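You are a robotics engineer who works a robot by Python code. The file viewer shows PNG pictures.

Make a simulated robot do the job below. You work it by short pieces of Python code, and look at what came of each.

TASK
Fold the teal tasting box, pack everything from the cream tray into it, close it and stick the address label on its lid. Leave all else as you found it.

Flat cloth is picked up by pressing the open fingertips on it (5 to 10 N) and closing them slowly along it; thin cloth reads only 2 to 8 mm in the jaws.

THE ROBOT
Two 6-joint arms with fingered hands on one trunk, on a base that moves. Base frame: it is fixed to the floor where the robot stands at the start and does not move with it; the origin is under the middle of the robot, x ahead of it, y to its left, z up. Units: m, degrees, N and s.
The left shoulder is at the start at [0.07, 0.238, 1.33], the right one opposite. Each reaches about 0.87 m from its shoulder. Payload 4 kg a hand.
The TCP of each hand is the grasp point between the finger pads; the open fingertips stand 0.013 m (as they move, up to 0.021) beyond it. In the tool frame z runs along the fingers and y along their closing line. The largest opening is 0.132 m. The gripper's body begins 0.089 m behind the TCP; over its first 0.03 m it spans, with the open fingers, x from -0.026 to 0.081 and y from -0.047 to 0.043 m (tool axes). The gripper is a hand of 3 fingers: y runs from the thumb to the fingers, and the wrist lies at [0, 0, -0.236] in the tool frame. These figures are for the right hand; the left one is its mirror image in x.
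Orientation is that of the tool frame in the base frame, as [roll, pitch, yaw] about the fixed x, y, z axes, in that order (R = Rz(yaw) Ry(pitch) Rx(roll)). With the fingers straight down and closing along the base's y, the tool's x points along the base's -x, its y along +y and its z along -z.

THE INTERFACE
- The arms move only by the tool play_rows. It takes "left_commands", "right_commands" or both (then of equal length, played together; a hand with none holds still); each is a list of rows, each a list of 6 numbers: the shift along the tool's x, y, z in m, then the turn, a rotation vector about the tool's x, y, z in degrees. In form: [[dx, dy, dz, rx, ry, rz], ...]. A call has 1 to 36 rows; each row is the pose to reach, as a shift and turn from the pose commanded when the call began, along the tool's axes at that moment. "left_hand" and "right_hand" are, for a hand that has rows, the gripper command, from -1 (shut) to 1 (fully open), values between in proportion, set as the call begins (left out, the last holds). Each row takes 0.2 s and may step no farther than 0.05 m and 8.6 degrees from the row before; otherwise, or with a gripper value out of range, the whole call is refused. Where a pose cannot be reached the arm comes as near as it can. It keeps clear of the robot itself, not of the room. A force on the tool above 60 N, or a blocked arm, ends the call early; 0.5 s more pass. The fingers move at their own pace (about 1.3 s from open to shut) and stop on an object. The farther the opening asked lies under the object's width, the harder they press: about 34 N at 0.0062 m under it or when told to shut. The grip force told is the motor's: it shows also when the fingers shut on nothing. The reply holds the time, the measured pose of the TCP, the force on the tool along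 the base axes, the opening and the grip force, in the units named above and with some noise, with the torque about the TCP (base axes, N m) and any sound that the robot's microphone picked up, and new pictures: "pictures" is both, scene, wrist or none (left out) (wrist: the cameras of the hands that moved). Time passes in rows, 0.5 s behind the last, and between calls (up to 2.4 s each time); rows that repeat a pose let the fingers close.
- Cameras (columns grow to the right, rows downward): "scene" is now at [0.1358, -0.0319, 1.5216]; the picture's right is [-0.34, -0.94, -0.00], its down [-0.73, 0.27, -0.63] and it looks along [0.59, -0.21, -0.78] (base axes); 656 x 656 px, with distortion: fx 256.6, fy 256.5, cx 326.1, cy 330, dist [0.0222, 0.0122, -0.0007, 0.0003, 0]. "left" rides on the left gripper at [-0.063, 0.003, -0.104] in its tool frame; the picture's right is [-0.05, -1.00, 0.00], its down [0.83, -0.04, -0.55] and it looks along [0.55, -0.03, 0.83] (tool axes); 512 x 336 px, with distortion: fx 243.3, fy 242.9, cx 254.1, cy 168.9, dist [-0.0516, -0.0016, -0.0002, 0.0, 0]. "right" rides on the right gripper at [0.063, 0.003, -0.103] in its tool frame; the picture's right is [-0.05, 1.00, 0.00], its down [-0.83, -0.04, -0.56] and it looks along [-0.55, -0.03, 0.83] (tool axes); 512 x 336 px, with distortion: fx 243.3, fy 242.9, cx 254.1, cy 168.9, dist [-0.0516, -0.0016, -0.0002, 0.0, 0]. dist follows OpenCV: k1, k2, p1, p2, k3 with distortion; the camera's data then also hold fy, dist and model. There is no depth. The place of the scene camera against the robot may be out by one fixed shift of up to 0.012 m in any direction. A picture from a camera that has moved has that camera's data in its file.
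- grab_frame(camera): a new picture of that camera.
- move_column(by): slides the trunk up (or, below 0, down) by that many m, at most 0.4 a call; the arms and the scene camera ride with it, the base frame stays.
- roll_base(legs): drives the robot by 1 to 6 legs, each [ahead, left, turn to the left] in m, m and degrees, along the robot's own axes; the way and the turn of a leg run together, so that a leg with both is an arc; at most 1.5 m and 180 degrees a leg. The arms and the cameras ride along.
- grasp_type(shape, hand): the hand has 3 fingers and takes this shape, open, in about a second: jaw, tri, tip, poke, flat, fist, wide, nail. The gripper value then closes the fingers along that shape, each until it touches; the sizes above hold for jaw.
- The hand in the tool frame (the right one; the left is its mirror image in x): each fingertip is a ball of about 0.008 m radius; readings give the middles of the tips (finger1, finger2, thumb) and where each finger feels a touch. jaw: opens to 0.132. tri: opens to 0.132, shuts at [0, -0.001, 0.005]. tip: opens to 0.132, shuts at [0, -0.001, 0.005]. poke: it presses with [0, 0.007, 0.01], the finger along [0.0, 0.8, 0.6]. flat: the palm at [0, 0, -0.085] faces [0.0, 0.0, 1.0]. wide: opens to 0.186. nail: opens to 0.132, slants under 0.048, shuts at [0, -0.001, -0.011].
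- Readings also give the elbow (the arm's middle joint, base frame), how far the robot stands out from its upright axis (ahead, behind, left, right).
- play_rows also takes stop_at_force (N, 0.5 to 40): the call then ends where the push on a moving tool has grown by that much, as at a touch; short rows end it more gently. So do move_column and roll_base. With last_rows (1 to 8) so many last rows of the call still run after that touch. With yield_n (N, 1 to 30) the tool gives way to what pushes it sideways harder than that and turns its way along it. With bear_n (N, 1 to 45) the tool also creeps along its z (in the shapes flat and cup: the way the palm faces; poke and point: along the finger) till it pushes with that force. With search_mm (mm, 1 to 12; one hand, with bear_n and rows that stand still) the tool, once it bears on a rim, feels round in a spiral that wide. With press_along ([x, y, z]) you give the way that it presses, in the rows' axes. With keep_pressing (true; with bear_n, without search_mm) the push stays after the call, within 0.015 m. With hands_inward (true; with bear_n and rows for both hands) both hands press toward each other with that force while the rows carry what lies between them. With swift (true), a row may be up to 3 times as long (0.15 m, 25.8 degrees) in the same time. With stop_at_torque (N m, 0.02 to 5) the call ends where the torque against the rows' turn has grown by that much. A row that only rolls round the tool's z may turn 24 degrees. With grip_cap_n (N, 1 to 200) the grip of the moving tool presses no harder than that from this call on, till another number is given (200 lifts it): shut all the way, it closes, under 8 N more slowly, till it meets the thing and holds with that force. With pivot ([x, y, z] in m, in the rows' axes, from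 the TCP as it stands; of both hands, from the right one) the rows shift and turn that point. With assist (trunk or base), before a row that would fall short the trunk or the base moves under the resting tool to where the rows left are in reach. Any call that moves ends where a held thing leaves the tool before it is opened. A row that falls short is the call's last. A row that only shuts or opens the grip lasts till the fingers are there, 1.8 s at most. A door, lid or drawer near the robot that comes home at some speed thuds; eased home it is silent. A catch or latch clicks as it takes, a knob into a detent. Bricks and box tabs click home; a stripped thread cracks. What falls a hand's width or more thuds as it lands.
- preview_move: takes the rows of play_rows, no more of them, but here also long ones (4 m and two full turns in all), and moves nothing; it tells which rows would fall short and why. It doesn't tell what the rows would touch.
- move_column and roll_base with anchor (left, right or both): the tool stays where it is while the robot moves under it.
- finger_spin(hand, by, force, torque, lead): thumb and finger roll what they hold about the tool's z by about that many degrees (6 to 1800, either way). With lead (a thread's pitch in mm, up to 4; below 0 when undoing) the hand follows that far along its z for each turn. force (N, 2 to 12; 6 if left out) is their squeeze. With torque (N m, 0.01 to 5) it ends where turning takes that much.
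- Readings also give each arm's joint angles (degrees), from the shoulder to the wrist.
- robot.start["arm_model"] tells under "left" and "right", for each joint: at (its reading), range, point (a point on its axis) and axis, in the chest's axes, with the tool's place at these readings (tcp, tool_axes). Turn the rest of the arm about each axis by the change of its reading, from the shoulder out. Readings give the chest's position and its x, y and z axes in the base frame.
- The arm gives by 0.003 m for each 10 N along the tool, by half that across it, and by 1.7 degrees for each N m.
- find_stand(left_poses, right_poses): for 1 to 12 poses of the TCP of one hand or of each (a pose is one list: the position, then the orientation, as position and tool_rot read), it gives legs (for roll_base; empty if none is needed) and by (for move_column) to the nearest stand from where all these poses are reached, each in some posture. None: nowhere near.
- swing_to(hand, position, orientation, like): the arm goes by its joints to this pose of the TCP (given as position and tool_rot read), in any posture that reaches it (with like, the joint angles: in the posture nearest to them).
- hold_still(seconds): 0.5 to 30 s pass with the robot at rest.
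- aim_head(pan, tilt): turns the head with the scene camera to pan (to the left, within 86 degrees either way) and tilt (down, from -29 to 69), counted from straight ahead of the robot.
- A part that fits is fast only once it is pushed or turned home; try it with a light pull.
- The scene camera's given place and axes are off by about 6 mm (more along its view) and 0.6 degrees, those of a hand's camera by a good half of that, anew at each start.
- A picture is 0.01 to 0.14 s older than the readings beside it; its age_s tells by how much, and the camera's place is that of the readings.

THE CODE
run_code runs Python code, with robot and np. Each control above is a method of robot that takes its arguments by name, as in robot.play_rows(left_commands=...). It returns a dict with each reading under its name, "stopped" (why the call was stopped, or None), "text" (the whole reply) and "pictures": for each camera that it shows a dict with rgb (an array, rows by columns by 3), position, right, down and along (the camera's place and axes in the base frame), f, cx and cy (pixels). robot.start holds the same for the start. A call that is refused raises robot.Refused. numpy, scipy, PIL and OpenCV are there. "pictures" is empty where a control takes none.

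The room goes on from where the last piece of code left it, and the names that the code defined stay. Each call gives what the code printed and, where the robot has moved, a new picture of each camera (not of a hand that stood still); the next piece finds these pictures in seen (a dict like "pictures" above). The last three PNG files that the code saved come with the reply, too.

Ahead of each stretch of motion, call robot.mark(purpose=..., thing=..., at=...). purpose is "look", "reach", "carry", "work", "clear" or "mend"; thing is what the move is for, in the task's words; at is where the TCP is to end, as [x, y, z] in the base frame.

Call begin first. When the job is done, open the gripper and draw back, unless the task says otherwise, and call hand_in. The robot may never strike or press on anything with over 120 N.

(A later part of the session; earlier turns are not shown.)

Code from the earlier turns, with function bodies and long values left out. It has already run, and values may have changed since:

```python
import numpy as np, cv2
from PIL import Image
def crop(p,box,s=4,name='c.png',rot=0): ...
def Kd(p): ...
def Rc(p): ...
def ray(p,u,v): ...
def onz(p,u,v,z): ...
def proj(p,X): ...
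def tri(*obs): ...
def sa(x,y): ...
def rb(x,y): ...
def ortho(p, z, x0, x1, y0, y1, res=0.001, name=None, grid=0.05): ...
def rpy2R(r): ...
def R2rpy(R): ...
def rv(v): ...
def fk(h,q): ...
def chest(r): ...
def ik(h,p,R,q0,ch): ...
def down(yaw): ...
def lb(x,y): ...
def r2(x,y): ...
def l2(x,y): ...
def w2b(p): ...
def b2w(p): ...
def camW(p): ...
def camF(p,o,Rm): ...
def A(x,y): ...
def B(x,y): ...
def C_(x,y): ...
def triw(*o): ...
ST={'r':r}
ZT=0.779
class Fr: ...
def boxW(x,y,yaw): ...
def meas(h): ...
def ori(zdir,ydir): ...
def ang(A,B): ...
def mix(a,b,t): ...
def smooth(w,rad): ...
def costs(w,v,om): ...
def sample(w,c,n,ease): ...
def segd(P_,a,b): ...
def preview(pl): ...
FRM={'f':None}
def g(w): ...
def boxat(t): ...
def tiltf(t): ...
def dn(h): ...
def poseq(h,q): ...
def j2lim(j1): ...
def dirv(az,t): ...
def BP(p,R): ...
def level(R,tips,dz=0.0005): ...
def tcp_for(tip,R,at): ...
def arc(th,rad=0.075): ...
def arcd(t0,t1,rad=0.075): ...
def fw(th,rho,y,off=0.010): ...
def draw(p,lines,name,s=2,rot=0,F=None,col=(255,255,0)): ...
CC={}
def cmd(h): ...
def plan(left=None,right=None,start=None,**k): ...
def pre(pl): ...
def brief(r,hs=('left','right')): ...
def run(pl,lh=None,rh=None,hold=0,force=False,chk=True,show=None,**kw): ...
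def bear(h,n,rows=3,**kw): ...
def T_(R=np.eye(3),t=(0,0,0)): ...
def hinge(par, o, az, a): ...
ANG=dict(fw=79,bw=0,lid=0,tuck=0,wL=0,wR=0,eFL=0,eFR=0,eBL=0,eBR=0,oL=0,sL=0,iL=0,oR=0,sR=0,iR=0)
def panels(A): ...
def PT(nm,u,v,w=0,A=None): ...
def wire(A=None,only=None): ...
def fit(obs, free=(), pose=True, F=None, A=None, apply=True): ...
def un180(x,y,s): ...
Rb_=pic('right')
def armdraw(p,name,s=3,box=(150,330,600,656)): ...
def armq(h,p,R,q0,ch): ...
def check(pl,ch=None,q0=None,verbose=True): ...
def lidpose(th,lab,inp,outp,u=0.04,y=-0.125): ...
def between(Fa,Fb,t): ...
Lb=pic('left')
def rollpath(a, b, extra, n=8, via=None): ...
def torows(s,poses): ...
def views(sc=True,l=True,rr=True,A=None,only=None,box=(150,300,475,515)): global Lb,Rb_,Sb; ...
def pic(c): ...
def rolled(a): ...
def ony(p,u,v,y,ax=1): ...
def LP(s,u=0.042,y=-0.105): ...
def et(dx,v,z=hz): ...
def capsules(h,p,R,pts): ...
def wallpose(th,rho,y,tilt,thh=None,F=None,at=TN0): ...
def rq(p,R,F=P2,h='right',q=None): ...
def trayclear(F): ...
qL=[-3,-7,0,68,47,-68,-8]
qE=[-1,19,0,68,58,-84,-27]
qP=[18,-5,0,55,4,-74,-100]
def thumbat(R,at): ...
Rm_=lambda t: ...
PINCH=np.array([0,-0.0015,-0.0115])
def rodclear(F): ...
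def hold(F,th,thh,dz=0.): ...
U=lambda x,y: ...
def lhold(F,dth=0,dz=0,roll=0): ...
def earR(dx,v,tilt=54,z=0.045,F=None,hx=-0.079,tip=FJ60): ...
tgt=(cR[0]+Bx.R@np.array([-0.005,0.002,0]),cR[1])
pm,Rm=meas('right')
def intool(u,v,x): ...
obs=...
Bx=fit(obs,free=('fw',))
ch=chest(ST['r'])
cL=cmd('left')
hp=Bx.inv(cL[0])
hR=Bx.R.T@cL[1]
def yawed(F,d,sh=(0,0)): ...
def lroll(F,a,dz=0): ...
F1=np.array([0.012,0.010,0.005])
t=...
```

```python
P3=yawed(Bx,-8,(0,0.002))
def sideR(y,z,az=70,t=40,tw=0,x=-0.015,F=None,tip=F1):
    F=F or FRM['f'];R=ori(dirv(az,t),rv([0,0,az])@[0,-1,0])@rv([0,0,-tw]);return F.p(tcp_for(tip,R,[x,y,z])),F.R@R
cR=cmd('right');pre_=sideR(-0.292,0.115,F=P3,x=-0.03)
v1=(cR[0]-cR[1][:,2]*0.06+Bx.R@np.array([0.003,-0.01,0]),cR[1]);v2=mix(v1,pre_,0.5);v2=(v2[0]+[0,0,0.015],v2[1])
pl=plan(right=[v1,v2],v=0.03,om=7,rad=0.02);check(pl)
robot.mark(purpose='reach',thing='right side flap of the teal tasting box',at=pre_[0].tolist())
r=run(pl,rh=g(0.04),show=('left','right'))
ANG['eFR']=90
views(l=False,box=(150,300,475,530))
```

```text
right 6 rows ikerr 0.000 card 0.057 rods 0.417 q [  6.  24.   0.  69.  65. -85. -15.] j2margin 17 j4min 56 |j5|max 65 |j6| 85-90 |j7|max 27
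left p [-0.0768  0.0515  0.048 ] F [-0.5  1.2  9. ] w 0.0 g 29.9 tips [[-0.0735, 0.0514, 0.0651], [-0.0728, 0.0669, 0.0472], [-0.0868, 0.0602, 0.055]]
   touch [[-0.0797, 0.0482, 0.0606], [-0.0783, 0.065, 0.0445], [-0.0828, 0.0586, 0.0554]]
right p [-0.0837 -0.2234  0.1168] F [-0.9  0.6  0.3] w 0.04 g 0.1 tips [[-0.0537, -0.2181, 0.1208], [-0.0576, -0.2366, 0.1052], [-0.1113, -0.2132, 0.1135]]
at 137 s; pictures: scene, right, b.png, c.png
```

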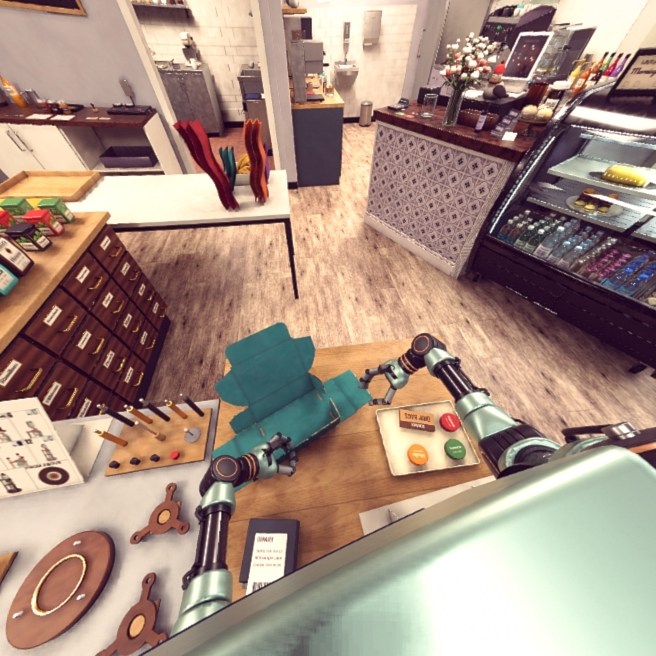

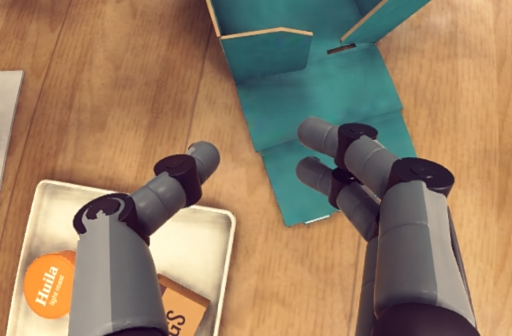

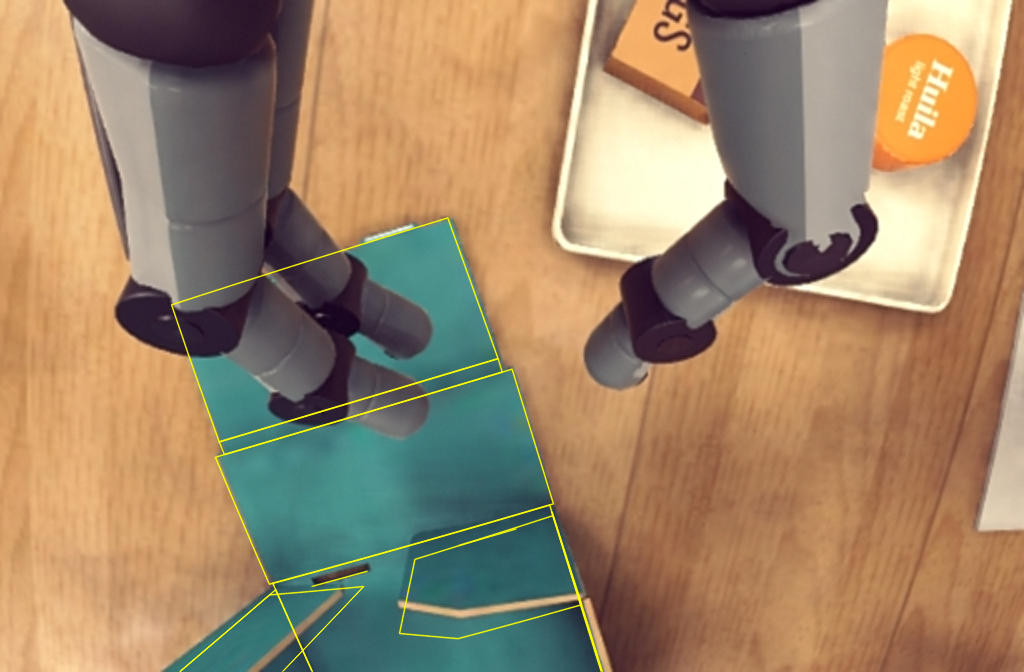

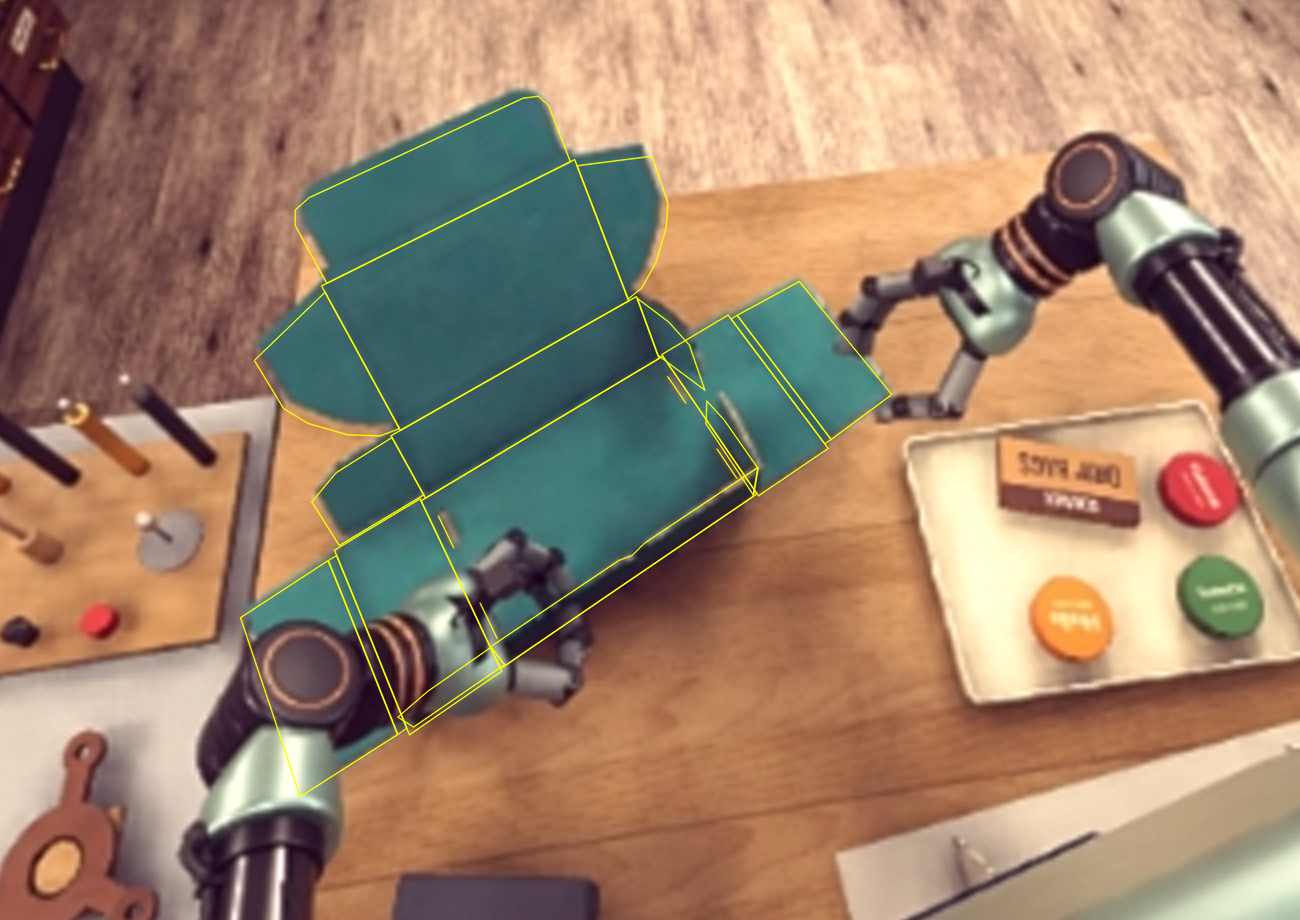

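```python
ANG['eFR']=80
def lroll(F,a,dz=0,dth=0):
    Q1=rv([0,dth,0]);o1=np.array([-0.076,0,0.003]);p=o1+Q1@(hp-o1)
    Q=rv([-a,0,0]);o=np.array([0,0.119,0.002]);return F.p(o+Q@(p-o)+[0,0,dz]),F.R@Q@Q1@hR
wl=[lroll(Bx,3,0.003),lroll(between(Bx,P3,0.3),7,0.003,-1),lroll(P3,11.5,0.003,-3)]
pl=plan(left=wl,right=[pre_],v=0.016,om=3,rad=0);check(pl)
robot.mark(purpose='work',thing='teal tasting box (tip it to lift the right flap)',at=wl[-1][0].tolist())
FRM['f']=Bx=P3
r=run(pl,rh=g(0.006))
def rolledwire(a,y0=0.119,A=None):
    Q=rv([-a,0,0]);o=np.array([0,y0,0.002]);return [[o+Q@(np.array(v)-o) for v in ln] for ln in wire(A)]
Rb_=pic('right');Sb=pic('scene');A_=dict(ANG,oL=11,fw=84)
draw(Rb_,rolledwire(11.5,A=A_),'b.png',2,180);draw(Sb,rolledwire(11.5,A=A_),'c.png',4);Image.open('c.png').crop([4*v for v in (150,300,475,530)]).save('c.png')
```

```text
left 6 rows ikerr 0.000 card 0.266 rods 0.227 q [ -6.  -3.   0.  69.  61. -67. -26.] j2margin 1 j4min 69 |j5|max 61 |j6| 61-67 |j7|max 26
right 6 rows ikerr 0.000 card 0.065 rods 0.525 q [  4.  32.   0.  65.  75. -76. -11.] j2margin 34 j4min 65 |j5|max 75 |j6| 76-84 |j7|max 14
left p [-0.0827  0.062   0.0576] F [-0.   1.1  0.2] w 0.0 g 29.9 tips [[-0.0804, 0.0652, 0.0745], [-0.0785, 0.0791, 0.0552], [-0.0939, 0.0717, 0.0628]]
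   touch [[-0.0864, 0.0622, 0.0713], [-0.0842, 0.0755, 0.0517], [-0.0883, 0.0707, 0.0626]]
right p [-0.0423 -0.2998  0.1114] F [-0.7 -0.4  0.8] w 0.0053 g 0.1 tips [[-0.0279, -0.292, 0.1156], [-0.0335, -0.3091, 0.1004], [-0.0525, -0.294, 0.1088]]
at 140 s; pictures: scene, right, left, b.png, c.png
```

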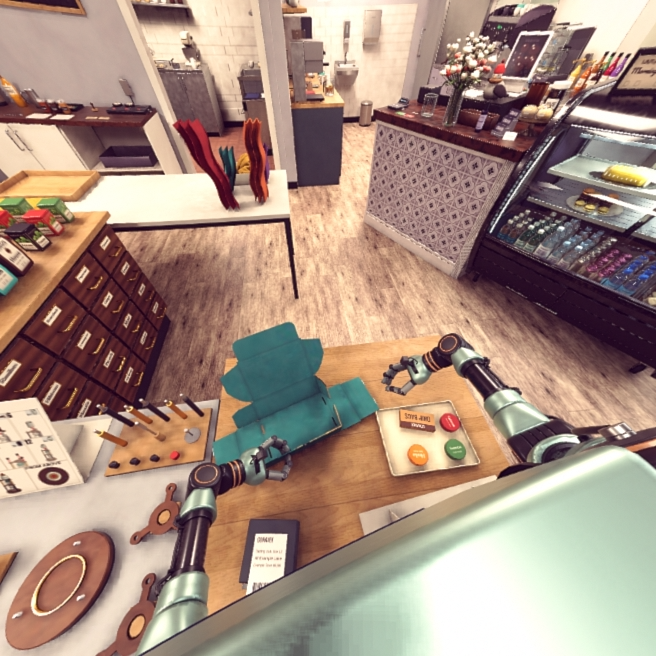

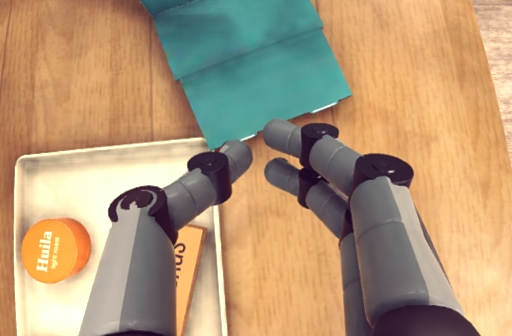

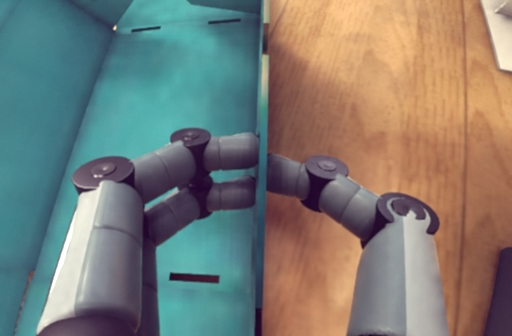

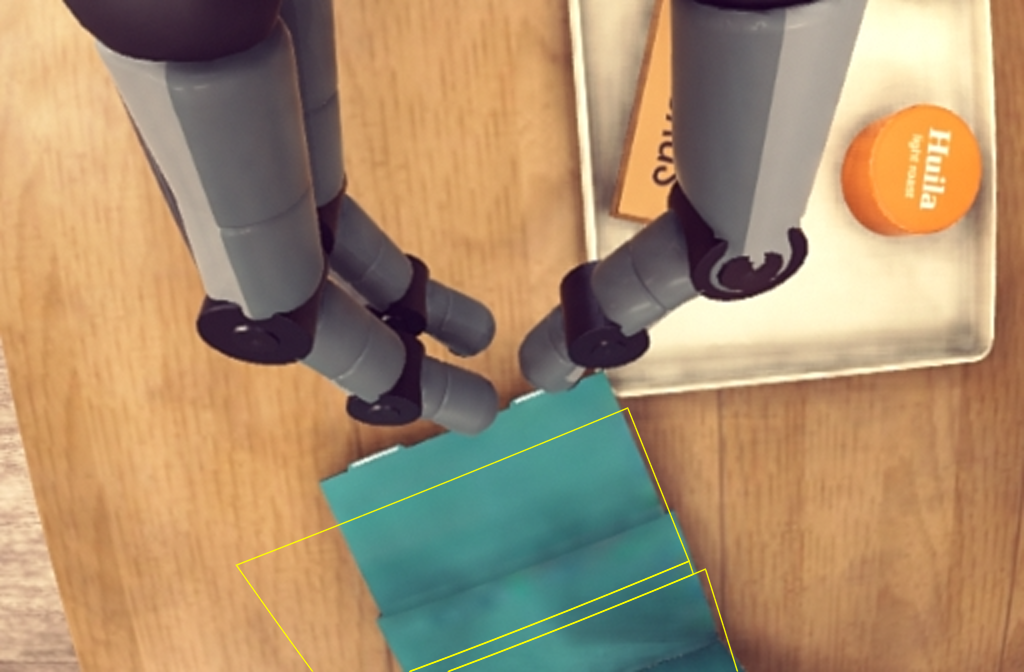

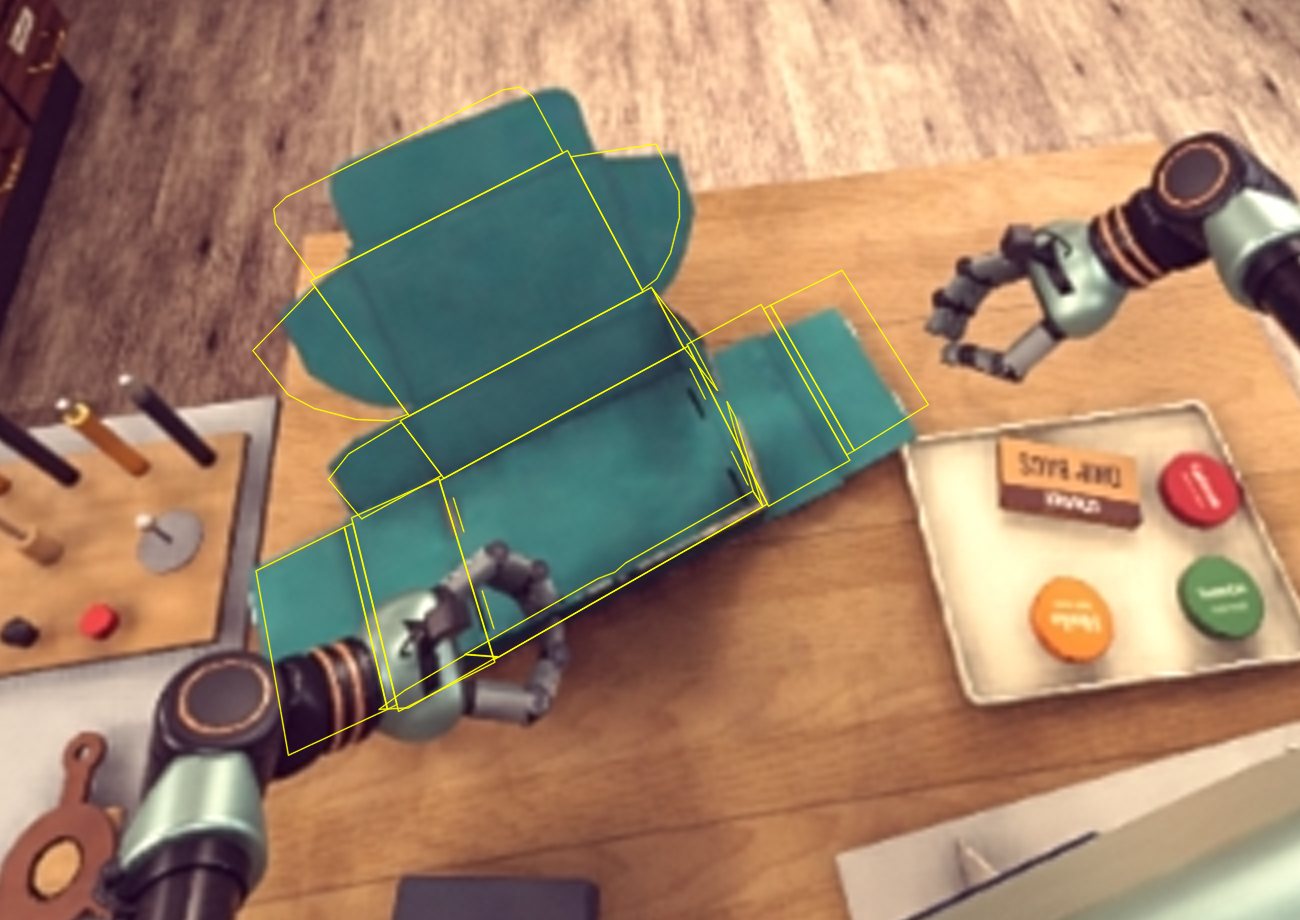

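```python
SC=lambda x,y,b=(150,300): (b[0]+(x+.5)/4-.5,b[1]+(y+.5)/4-.5)
for nm,a,b in(('front end',(602,373),(916,435)),('back end',(320,482),(833,308)),('front step',(673,513),(843,484)),('back step',(380,617),(762,336))):
    X,e=tri((Rb_,*U(*a)),(Sb,*SC(*b)));print(nm,Bx.inv(X),e)
Lb=pic('left');draw(Lb,rolledwire(6,A=A_),'a.png',2,180)
```

```text
front end [-0.0727 -0.2611  0.0238] [0.0013, 0.0013]
back end [ 0.0691 -0.2611  0.0109] [0.0018, 0.0018]
front step [-0.0808 -0.1846  0.0197] [0.0007, 0.0007]
back step [ 0.0712 -0.1869  0.0131] [0.0016, 0.0016]
at 140 s; pictures: a.png
```

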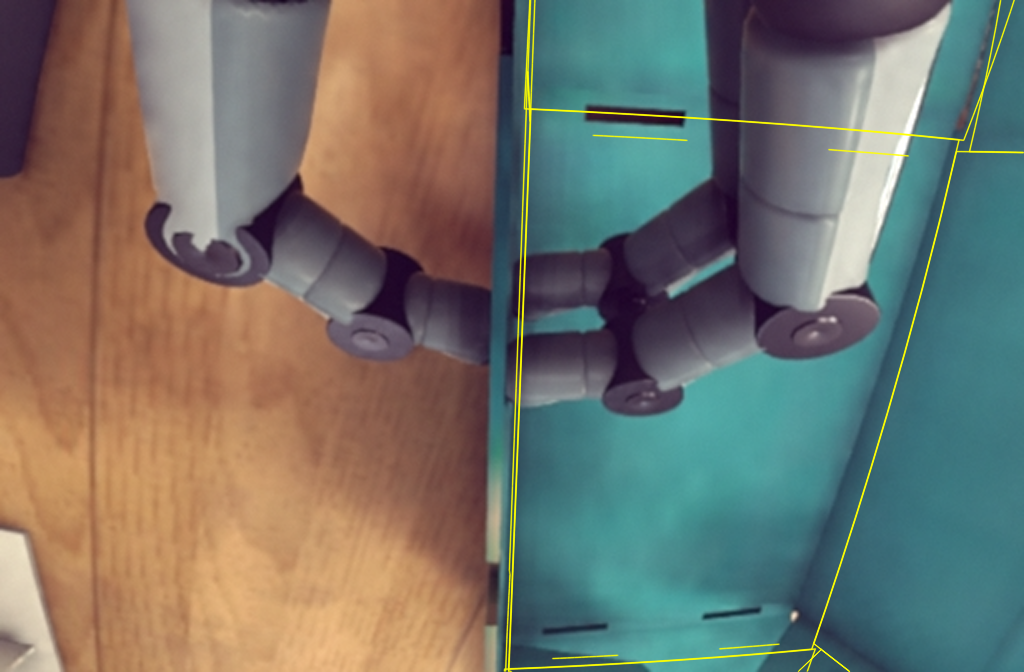

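```python
print(ST['r']['left_fingertips'])
cL=cmd('left');pv=cL[0]+cL[1]@PINCH;Q=Bx.R@rv([-10,0,0])@Bx.R.T
tg=(pv+Q@(cL[0]-pv)+[0,0,0.001],Q@cL[1])
pl=plan(left=[tg],v=0.01,om=2.6,rad=0);check(pl)
robot.mark(purpose='work',thing='teal tasting box (tip it to lift the right flap)',at=tg[0].tolist())
r=run(pl)
Bs=Fr(Bx.p([0,0.008,0]),Bx.yaw);FRM['f']=Bs
Rb_=pic('right');Sb=pic('scene');Lb=pic('left')
draw(Rb_,rolledwire(11.5,A=A_),'b.png',2,180);draw(Sb,rolledwire(11.5,A=A_),'c.png',4);Image.open('c.png').crop([4*v for v in (150,300,475,530)]).save('c.png')
```

```text
[[-0.0122, 0.0042, -0.0117], [0.0117, 0.0041, -0.0128], [0.0, -0.0105, -0.0117]]
left 5 rows ikerr 0.000 card 0.289 rods 0.224 q [ -2.  -1.   0.  57.  75. -69. -37.] j2margin 6 j4min 57 |j5|max 75 |j6| 67-69 |j7|max 37
left p [-0.0818  0.0619  0.0608] F [ 0.6 -0.4 -0.2] w 0.0 g 29.6 tips [[-0.0794, 0.068, 0.0769], [-0.0776, 0.0784, 0.0555], [-0.093, 0.0724, 0.0643]]
   touch [[-0.085, 0.0655, 0.074], [-0.0829, 0.0741, 0.0527], [-0.0881, 0.0701, 0.0638]]
at 141 s; pictures: scene, left, b.png, c.png
```

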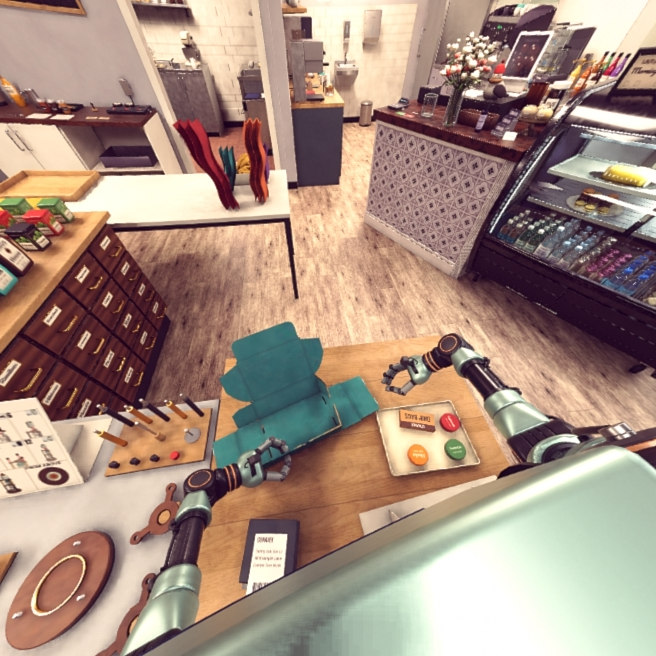

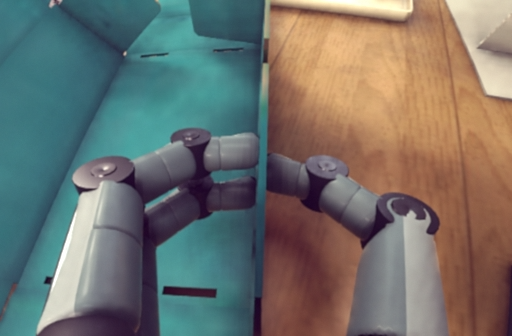

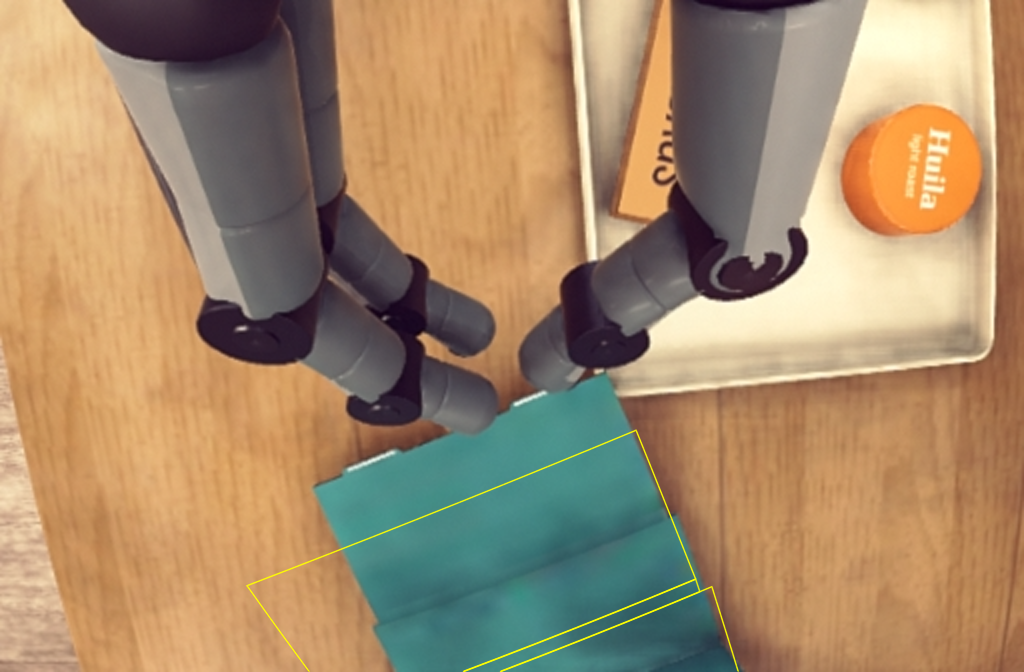

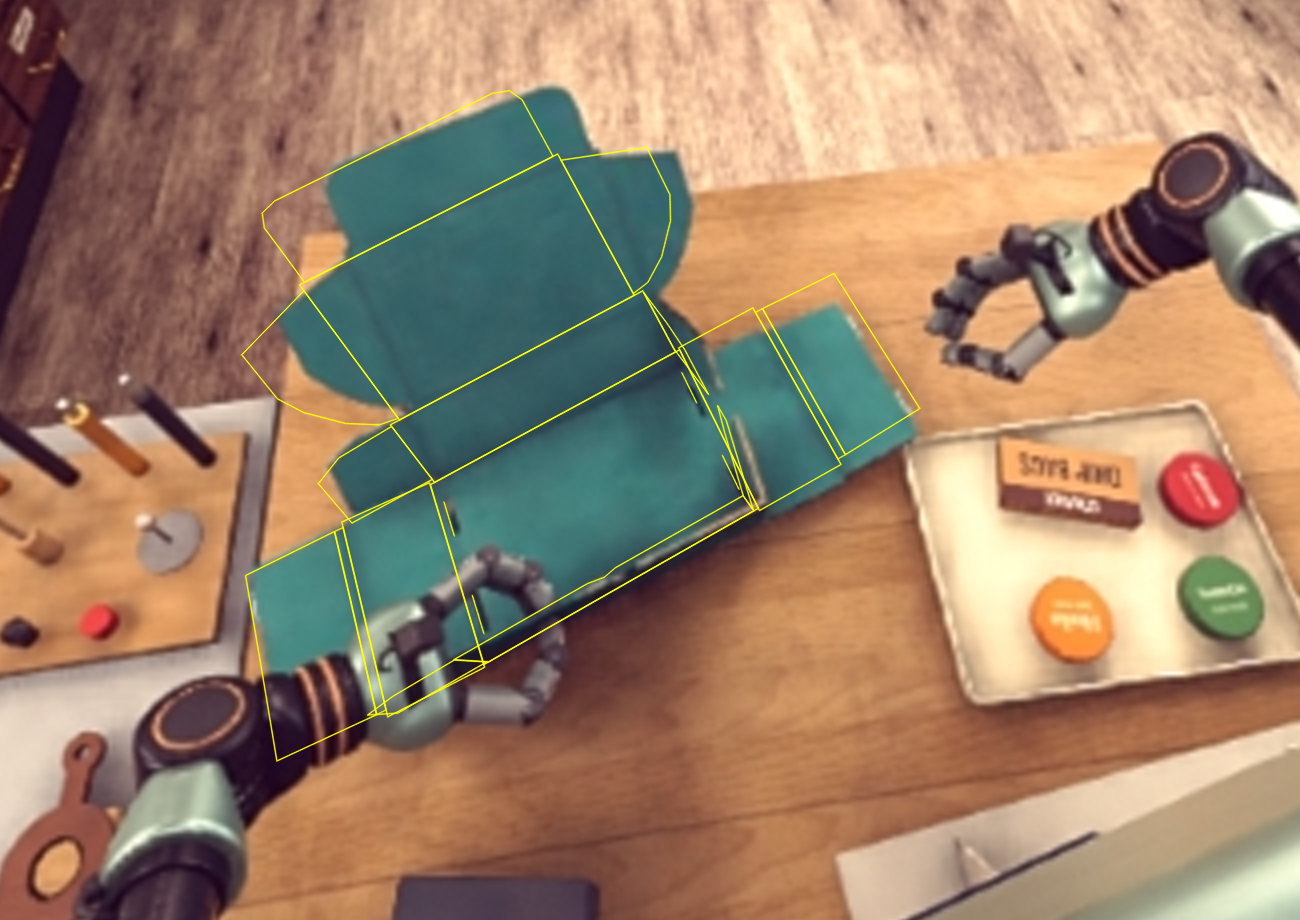

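```python
for nm,a,b in(('front end',(606,374),(917,433)),('back end',(314,487),(836,303)),('front step',(678,515),(845,483)),('back step',(374,626),(762,333))):
    X,e=tri((Rb_,*U(*a)),(Sb,*SC(*b)));print(nm,Bs.inv(X),e)
cL=cmd('left');print('pinch',Bs.inv(cL[0]+cL[1]@PINCH),Bs.R.T@cL[1])
PF=np.array([-0.080,0.0625,0.0572])   # pinch point with the box flat
def lpitch(F,a,tilt,thh=85,dz=0,pf=None):
    pf=PF if pf is None else pf
    t=np.radians(thh);s=np.radians(tilt);R=ori(np.cos(s)*np.array([np.cos(t),0,-np.sin(t)])+np.sin(s)*np.array([0,-1.,0]),[np.sin(t),0,np.cos(t)])
    Q=rv([0,a,0]);o=np.array([0.078,0,0.002]);R=Q@R;return F.p(tcp_for(PINCH,R,o+Q@(pf-o)+[0,0,dz])),F.R@R
print(Bs.R.T@lpitch(Bs,0,67.5)[1])
TH45J=np.array([0,-0.0315,0.0044]);FJ45=np.array([0,0.0305,0.0052])
def hookR(x,y,z,t,az=90,F=None,tip=TH45J):
    F=F or FRM['f'];R=ori(dirv(az,t),rv([0,0,az])@[1,0,0]);return F.p(tcp_for(tip,R,[x,y,z])),F.R@R
for a in((-0.052,-0.295,0.045,44,75),(-0.04,-0.25,0.014,44,75),(-0.03,-0.23,0.06,42,78),(-0.02,-0.17,0.12,42,85),(-0.015,-0.07,0.125,45,90)):
    q,e,cd,rd,jm=armq('right',*hookR(*a),[20,15,0,40,60,-70,-120],ch);print(a,q.round(0),'e %.3f card %.3f jm %.0f'%(e,cd,jm))
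for a in(0,19): print(armq('left',*lpitch(Bs,a,50),qL,ch)[0].round(0),armq('left',*lpitch(Bs,a,50),qL,ch)[4])
```

```text
front end [-0.0734 -0.2693  0.0287] [0.0015, 0.0015]
back end [ 0.0675 -0.2706  0.021 ] [0.002, 0.002]
front step [-0.0821 -0.1934  0.0239] [0.0006, 0.0006]
back step [ 0.0721 -0.195   0.0185] [0.0008, 0.0008]
pinch [-0.0834  0.0638  0.0659] [[ 0.0827  0.9944  0.0652]
 [ 0.3861  0.0283 -0.922 ]
 [-0.9187  0.1015 -0.3816]]
[[ 0.0805  0.9962  0.0334]
 [ 0.3827  0.     -0.9239]
 [-0.9204  0.0872 -0.3812]]
(-0.052, -0.295, 0.045, 44, 75) [  10.   26.    0.   49.   73.  -77. -115.] e 0.000 card 0.080 jm 35
(-0.04, -0.25, 0.014, 44, 75) [  13.   20.    0.   43.   69.  -73. -117.] e 0.000 card 0.079 jm 29
(-0.03, -0.23, 0.06, 42, 78) [   8.   19.    0.   61.   63.  -78. -105.] e 0.000 card 0.061 jm 29
(-0.02, -0.17, 0.12, 42, 85) [  7.  15.   0.  77.  56. -89. -96.] e 0.000 card 0.053 jm 24
(-0.015, -0.07, 0.125, 45, 90) [  8.   2.   0.  78.  47. -91. -97.] e 0.000 card 0.041 jm 12
[ -7.  -6.   0.  71.  49. -66. -19.] 3.513736304996372
[  3.  -5.   0.  70.  47. -83.   2.] 4.4948539188669505
at 141 s; pictures: scene
```

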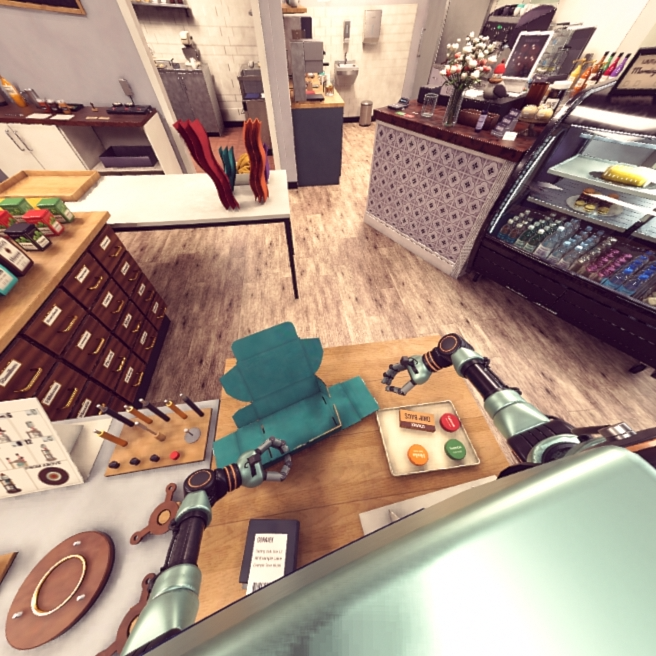

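```python
Q=Bs.R@rv([0,8,0])@Bs.R.T;o=Bs.p([0.078,0.119,0.002]);tg=(o+Q@(cL[0]-o),Q@cL[1])
hk0=hookR(-0.052,-0.298,0.046,44,75);cR=cmd('right')
wr=rollpath(cR,hk0,0,n=8,via=(cR[0]+hk0[0])/2+[0,0,0.022])
pl=plan(left=[tg],right=wr,v=0.03,om=8,rad=0);check(pl)
robot.mark(purpose='reach',thing='right side flap of the teal tasting box',at=hk0[0].tolist())
r=run(pl,rh=g(0.045))
Rb_=pic('right');Sb=pic('scene');crop(Rb_,(0,0,512,336),2,'b.png',180);crop(Sb,(150,300,475,530),4,'c.png')
```

```text
twist -94
left 13 rows ikerr 0.000 card 0.301 rods 0.203 q [ -2.  -1.   0.  61.  72. -73. -24.] j2margin 8 j4min 57 |j5|max 75 |j6| 69-73 |j7|max 36
right 13 rows ikerr 0.000 card 0.075 rods 0.562 q [  10.   26.    0.   50.   74.  -78. -114.] j2margin 36 j4min 50 |j5|max 75 |j6| 76-78 |j7|max 114
left p [-0.0719  0.0537  0.0832] F [-0.8  0.2  0.5] w 0.0 g 30.3 tips [[-0.0673, 0.0598, 0.0989], [-0.0685, 0.0702, 0.0773], [-0.0826, 0.0641, 0.0882]]
   touch [[-0.0735, 0.0576, 0.0973], [-0.0748, 0.0654, 0.075], [-0.0768, 0.0617, 0.0883]]
right p [-0.0468 -0.2797  0.0725] F [0.2 0.2 0.2] w 0.0441 g 0.0 tips [[-0.0518, -0.2523, 0.0897], [-0.0283, -0.2591, 0.09], [-0.0521, -0.2979, 0.0476]]
at 144 s; pictures: scene, right, left, b.png, c.png
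```

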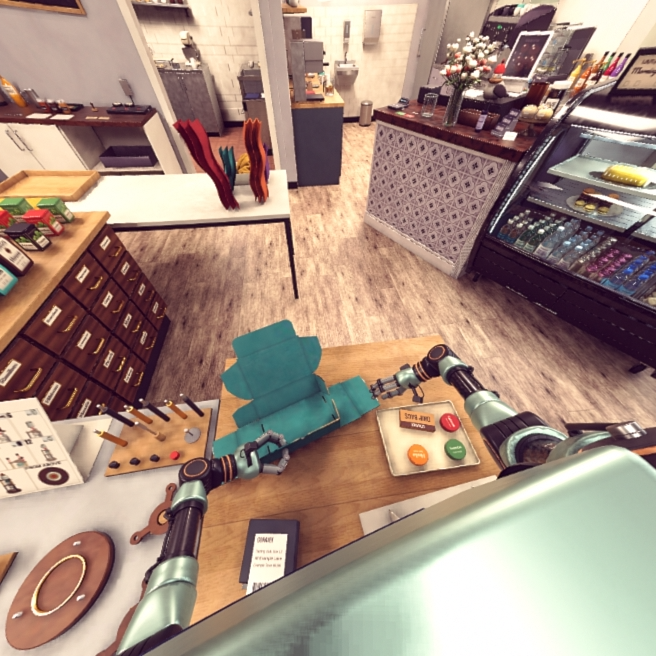

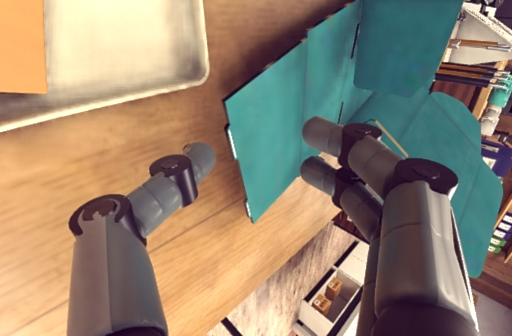

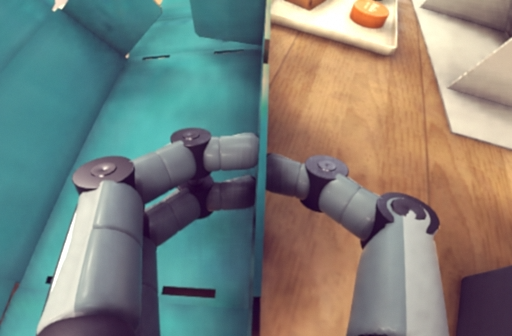

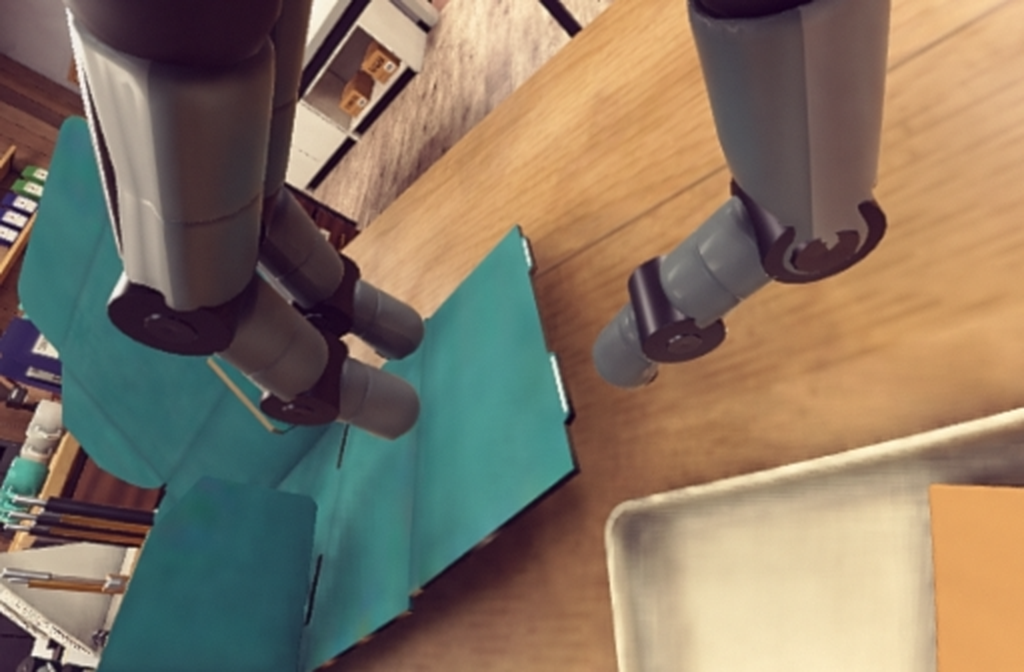

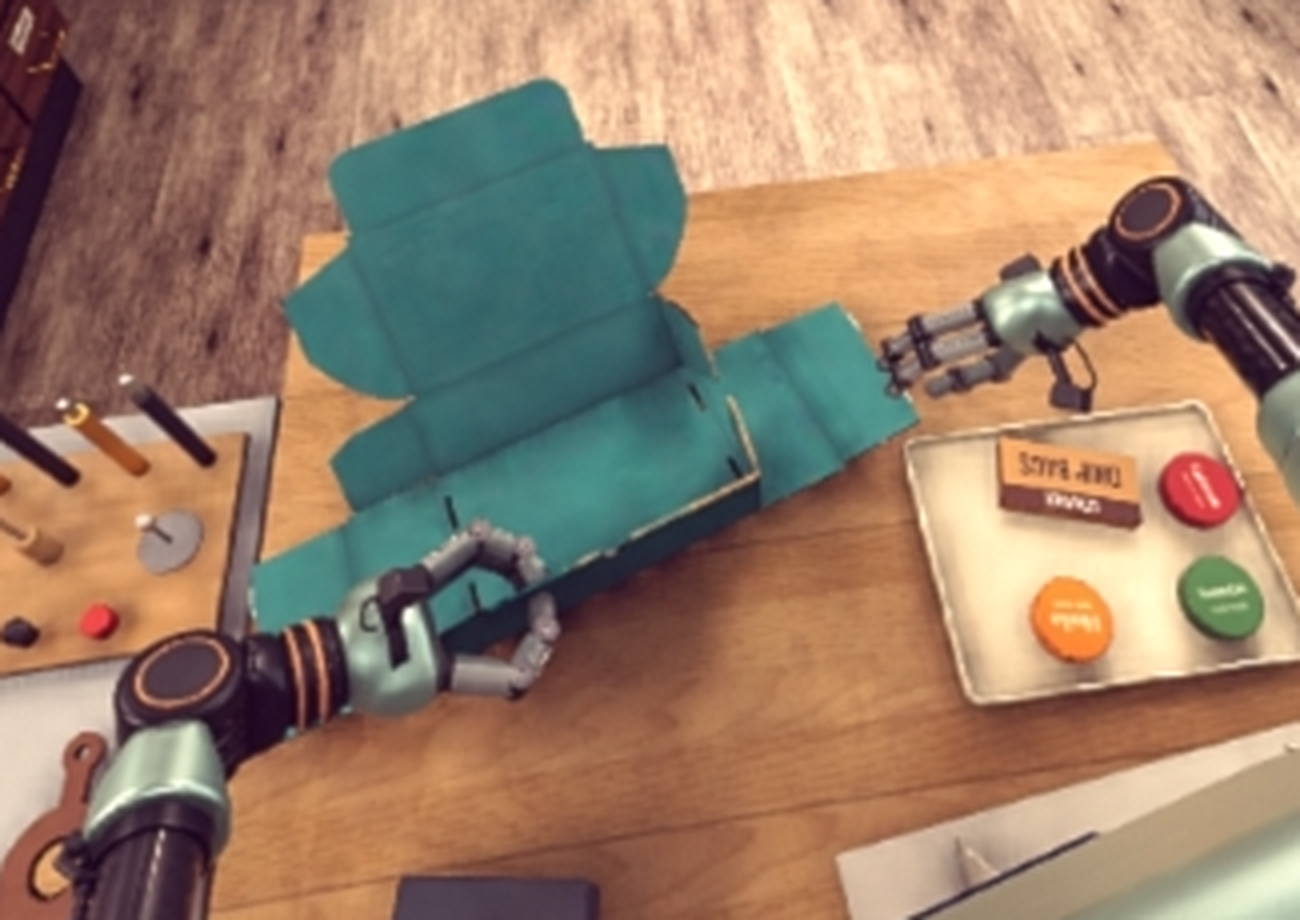

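```python
for nm,a,b in(('front end',(575,470),(919,419)),('back end',(518,226),(836,302)),('front step',(410,607),(848,465))):
    X,e=tri((Rb_,*U(*a)),(Sb,*SC(*b)));print(nm,Bs.inv(X),e)
print(Bs.inv(onz(Rb_,*U(612,515),ZT+0.014)))
```

```text
front end [-0.0702 -0.2686  0.0488] [0.002, 0.002]
back end [ 0.0692 -0.2697  0.0207] [0.0023, 0.0023]
front step [-0.0777 -0.1958  0.0486] [0.0013, 0.0013]
[-0.0729 -0.2545  0.014 ]
at 144 s; pictures: none, as the robot has not moved
```

```python
def flapthumb(phi,s=0.128,o=97):
    if phi<=o:
        t=np.radians(phi);return -0.119-s*np.cos(t)-0.009*np.sin(t),0.003+s*np.sin(t)-0.009*np.cos(t)
    d=lambda a:np.array([-np.cos(np.radians(a)),np.sin(np.radians(a))]);n=lambda a:np.array([-np.sin(np.radians(a)),-np.cos(np.radians(a))])
    return tuple(np.array([-0.119,0.003])+0.074*d(o)+0.007*d((o+phi)/2)+(s-0.081)*d(phi)+0.009*n(phi))
cL=cmd('left');cR=cmd('right')
ins=plan(right=[hookR(-0.046,-0.276,0.023,44,75),hookR(-0.04,-0.247,0.016,44,75)],v=0.018,om=6,rad=0.01,ease=False)['right']
arc_=[hookR(-0.04+0.01*t,*flapthumb(p),44,75+10*t) for p,t in zip((15,23,31,39,47,55,62,66),np.linspace(0.1,1,8))]
dn=lpitch(Bs,0,53,84,-0.003)
wl=[cL]*len(ins)+[mix(cL,dn,t) for t in(0.12,0.35,0.6,0.85,1,1,1,1)]
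pl={'left':wl,'right':ins+arc_};check(pl)
robot.mark(purpose='work',thing='right side flap of the teal tasting box',at=arc_[-1][0].tolist())
r=run(pl)
ANG.update(oR=66,fw=83,eFR=85,eBR=85)
views(box=(150,300,475,530))
```

```text
left 12 rows ikerr 0.000 card 0.286 rods 0.203 q [ -6.  -5.   0.  69.  54. -65. -24.] j2margin 5 j4min 62 |j5|max 72 |j6| 65-73 |j7|max 24
right 12 rows ikerr 0.000 card 0.050 rods 0.446 q [  6.  17.   0.  77.  61. -88. -98.] j2margin 26 j4min 45 |j5|max 72 |j6| 73-88 |j7|max 117
left p [-0.0774  0.0536  0.0495] F [ 0.  -0.6  5.6] w 0.0 g 30.3 tips [[-0.0754, 0.0568, 0.0674], [-0.0739, 0.0692, 0.0466], [-0.0887, 0.0629, 0.0553]]
   touch [[-0.0804, 0.0544, 0.0595], [-0.0783, 0.0671, 0.0432], [-0.0832, 0.0608, 0.0559]]
right p [-0.0303 -0.1603  0.1416] F [ 0.3 -1.2 -1.5] w 0.0447 g 0.1 tips [[-0.04, -0.1341, 0.1586], [-0.0157, -0.1368, 0.159], [-0.0318, -0.1802, 0.1163]]
   touch [None, None, [-0.0328, -0.1723, 0.1202]]
at 147 s; pictures: scene, right, left, a.png, b.png, c.png
```

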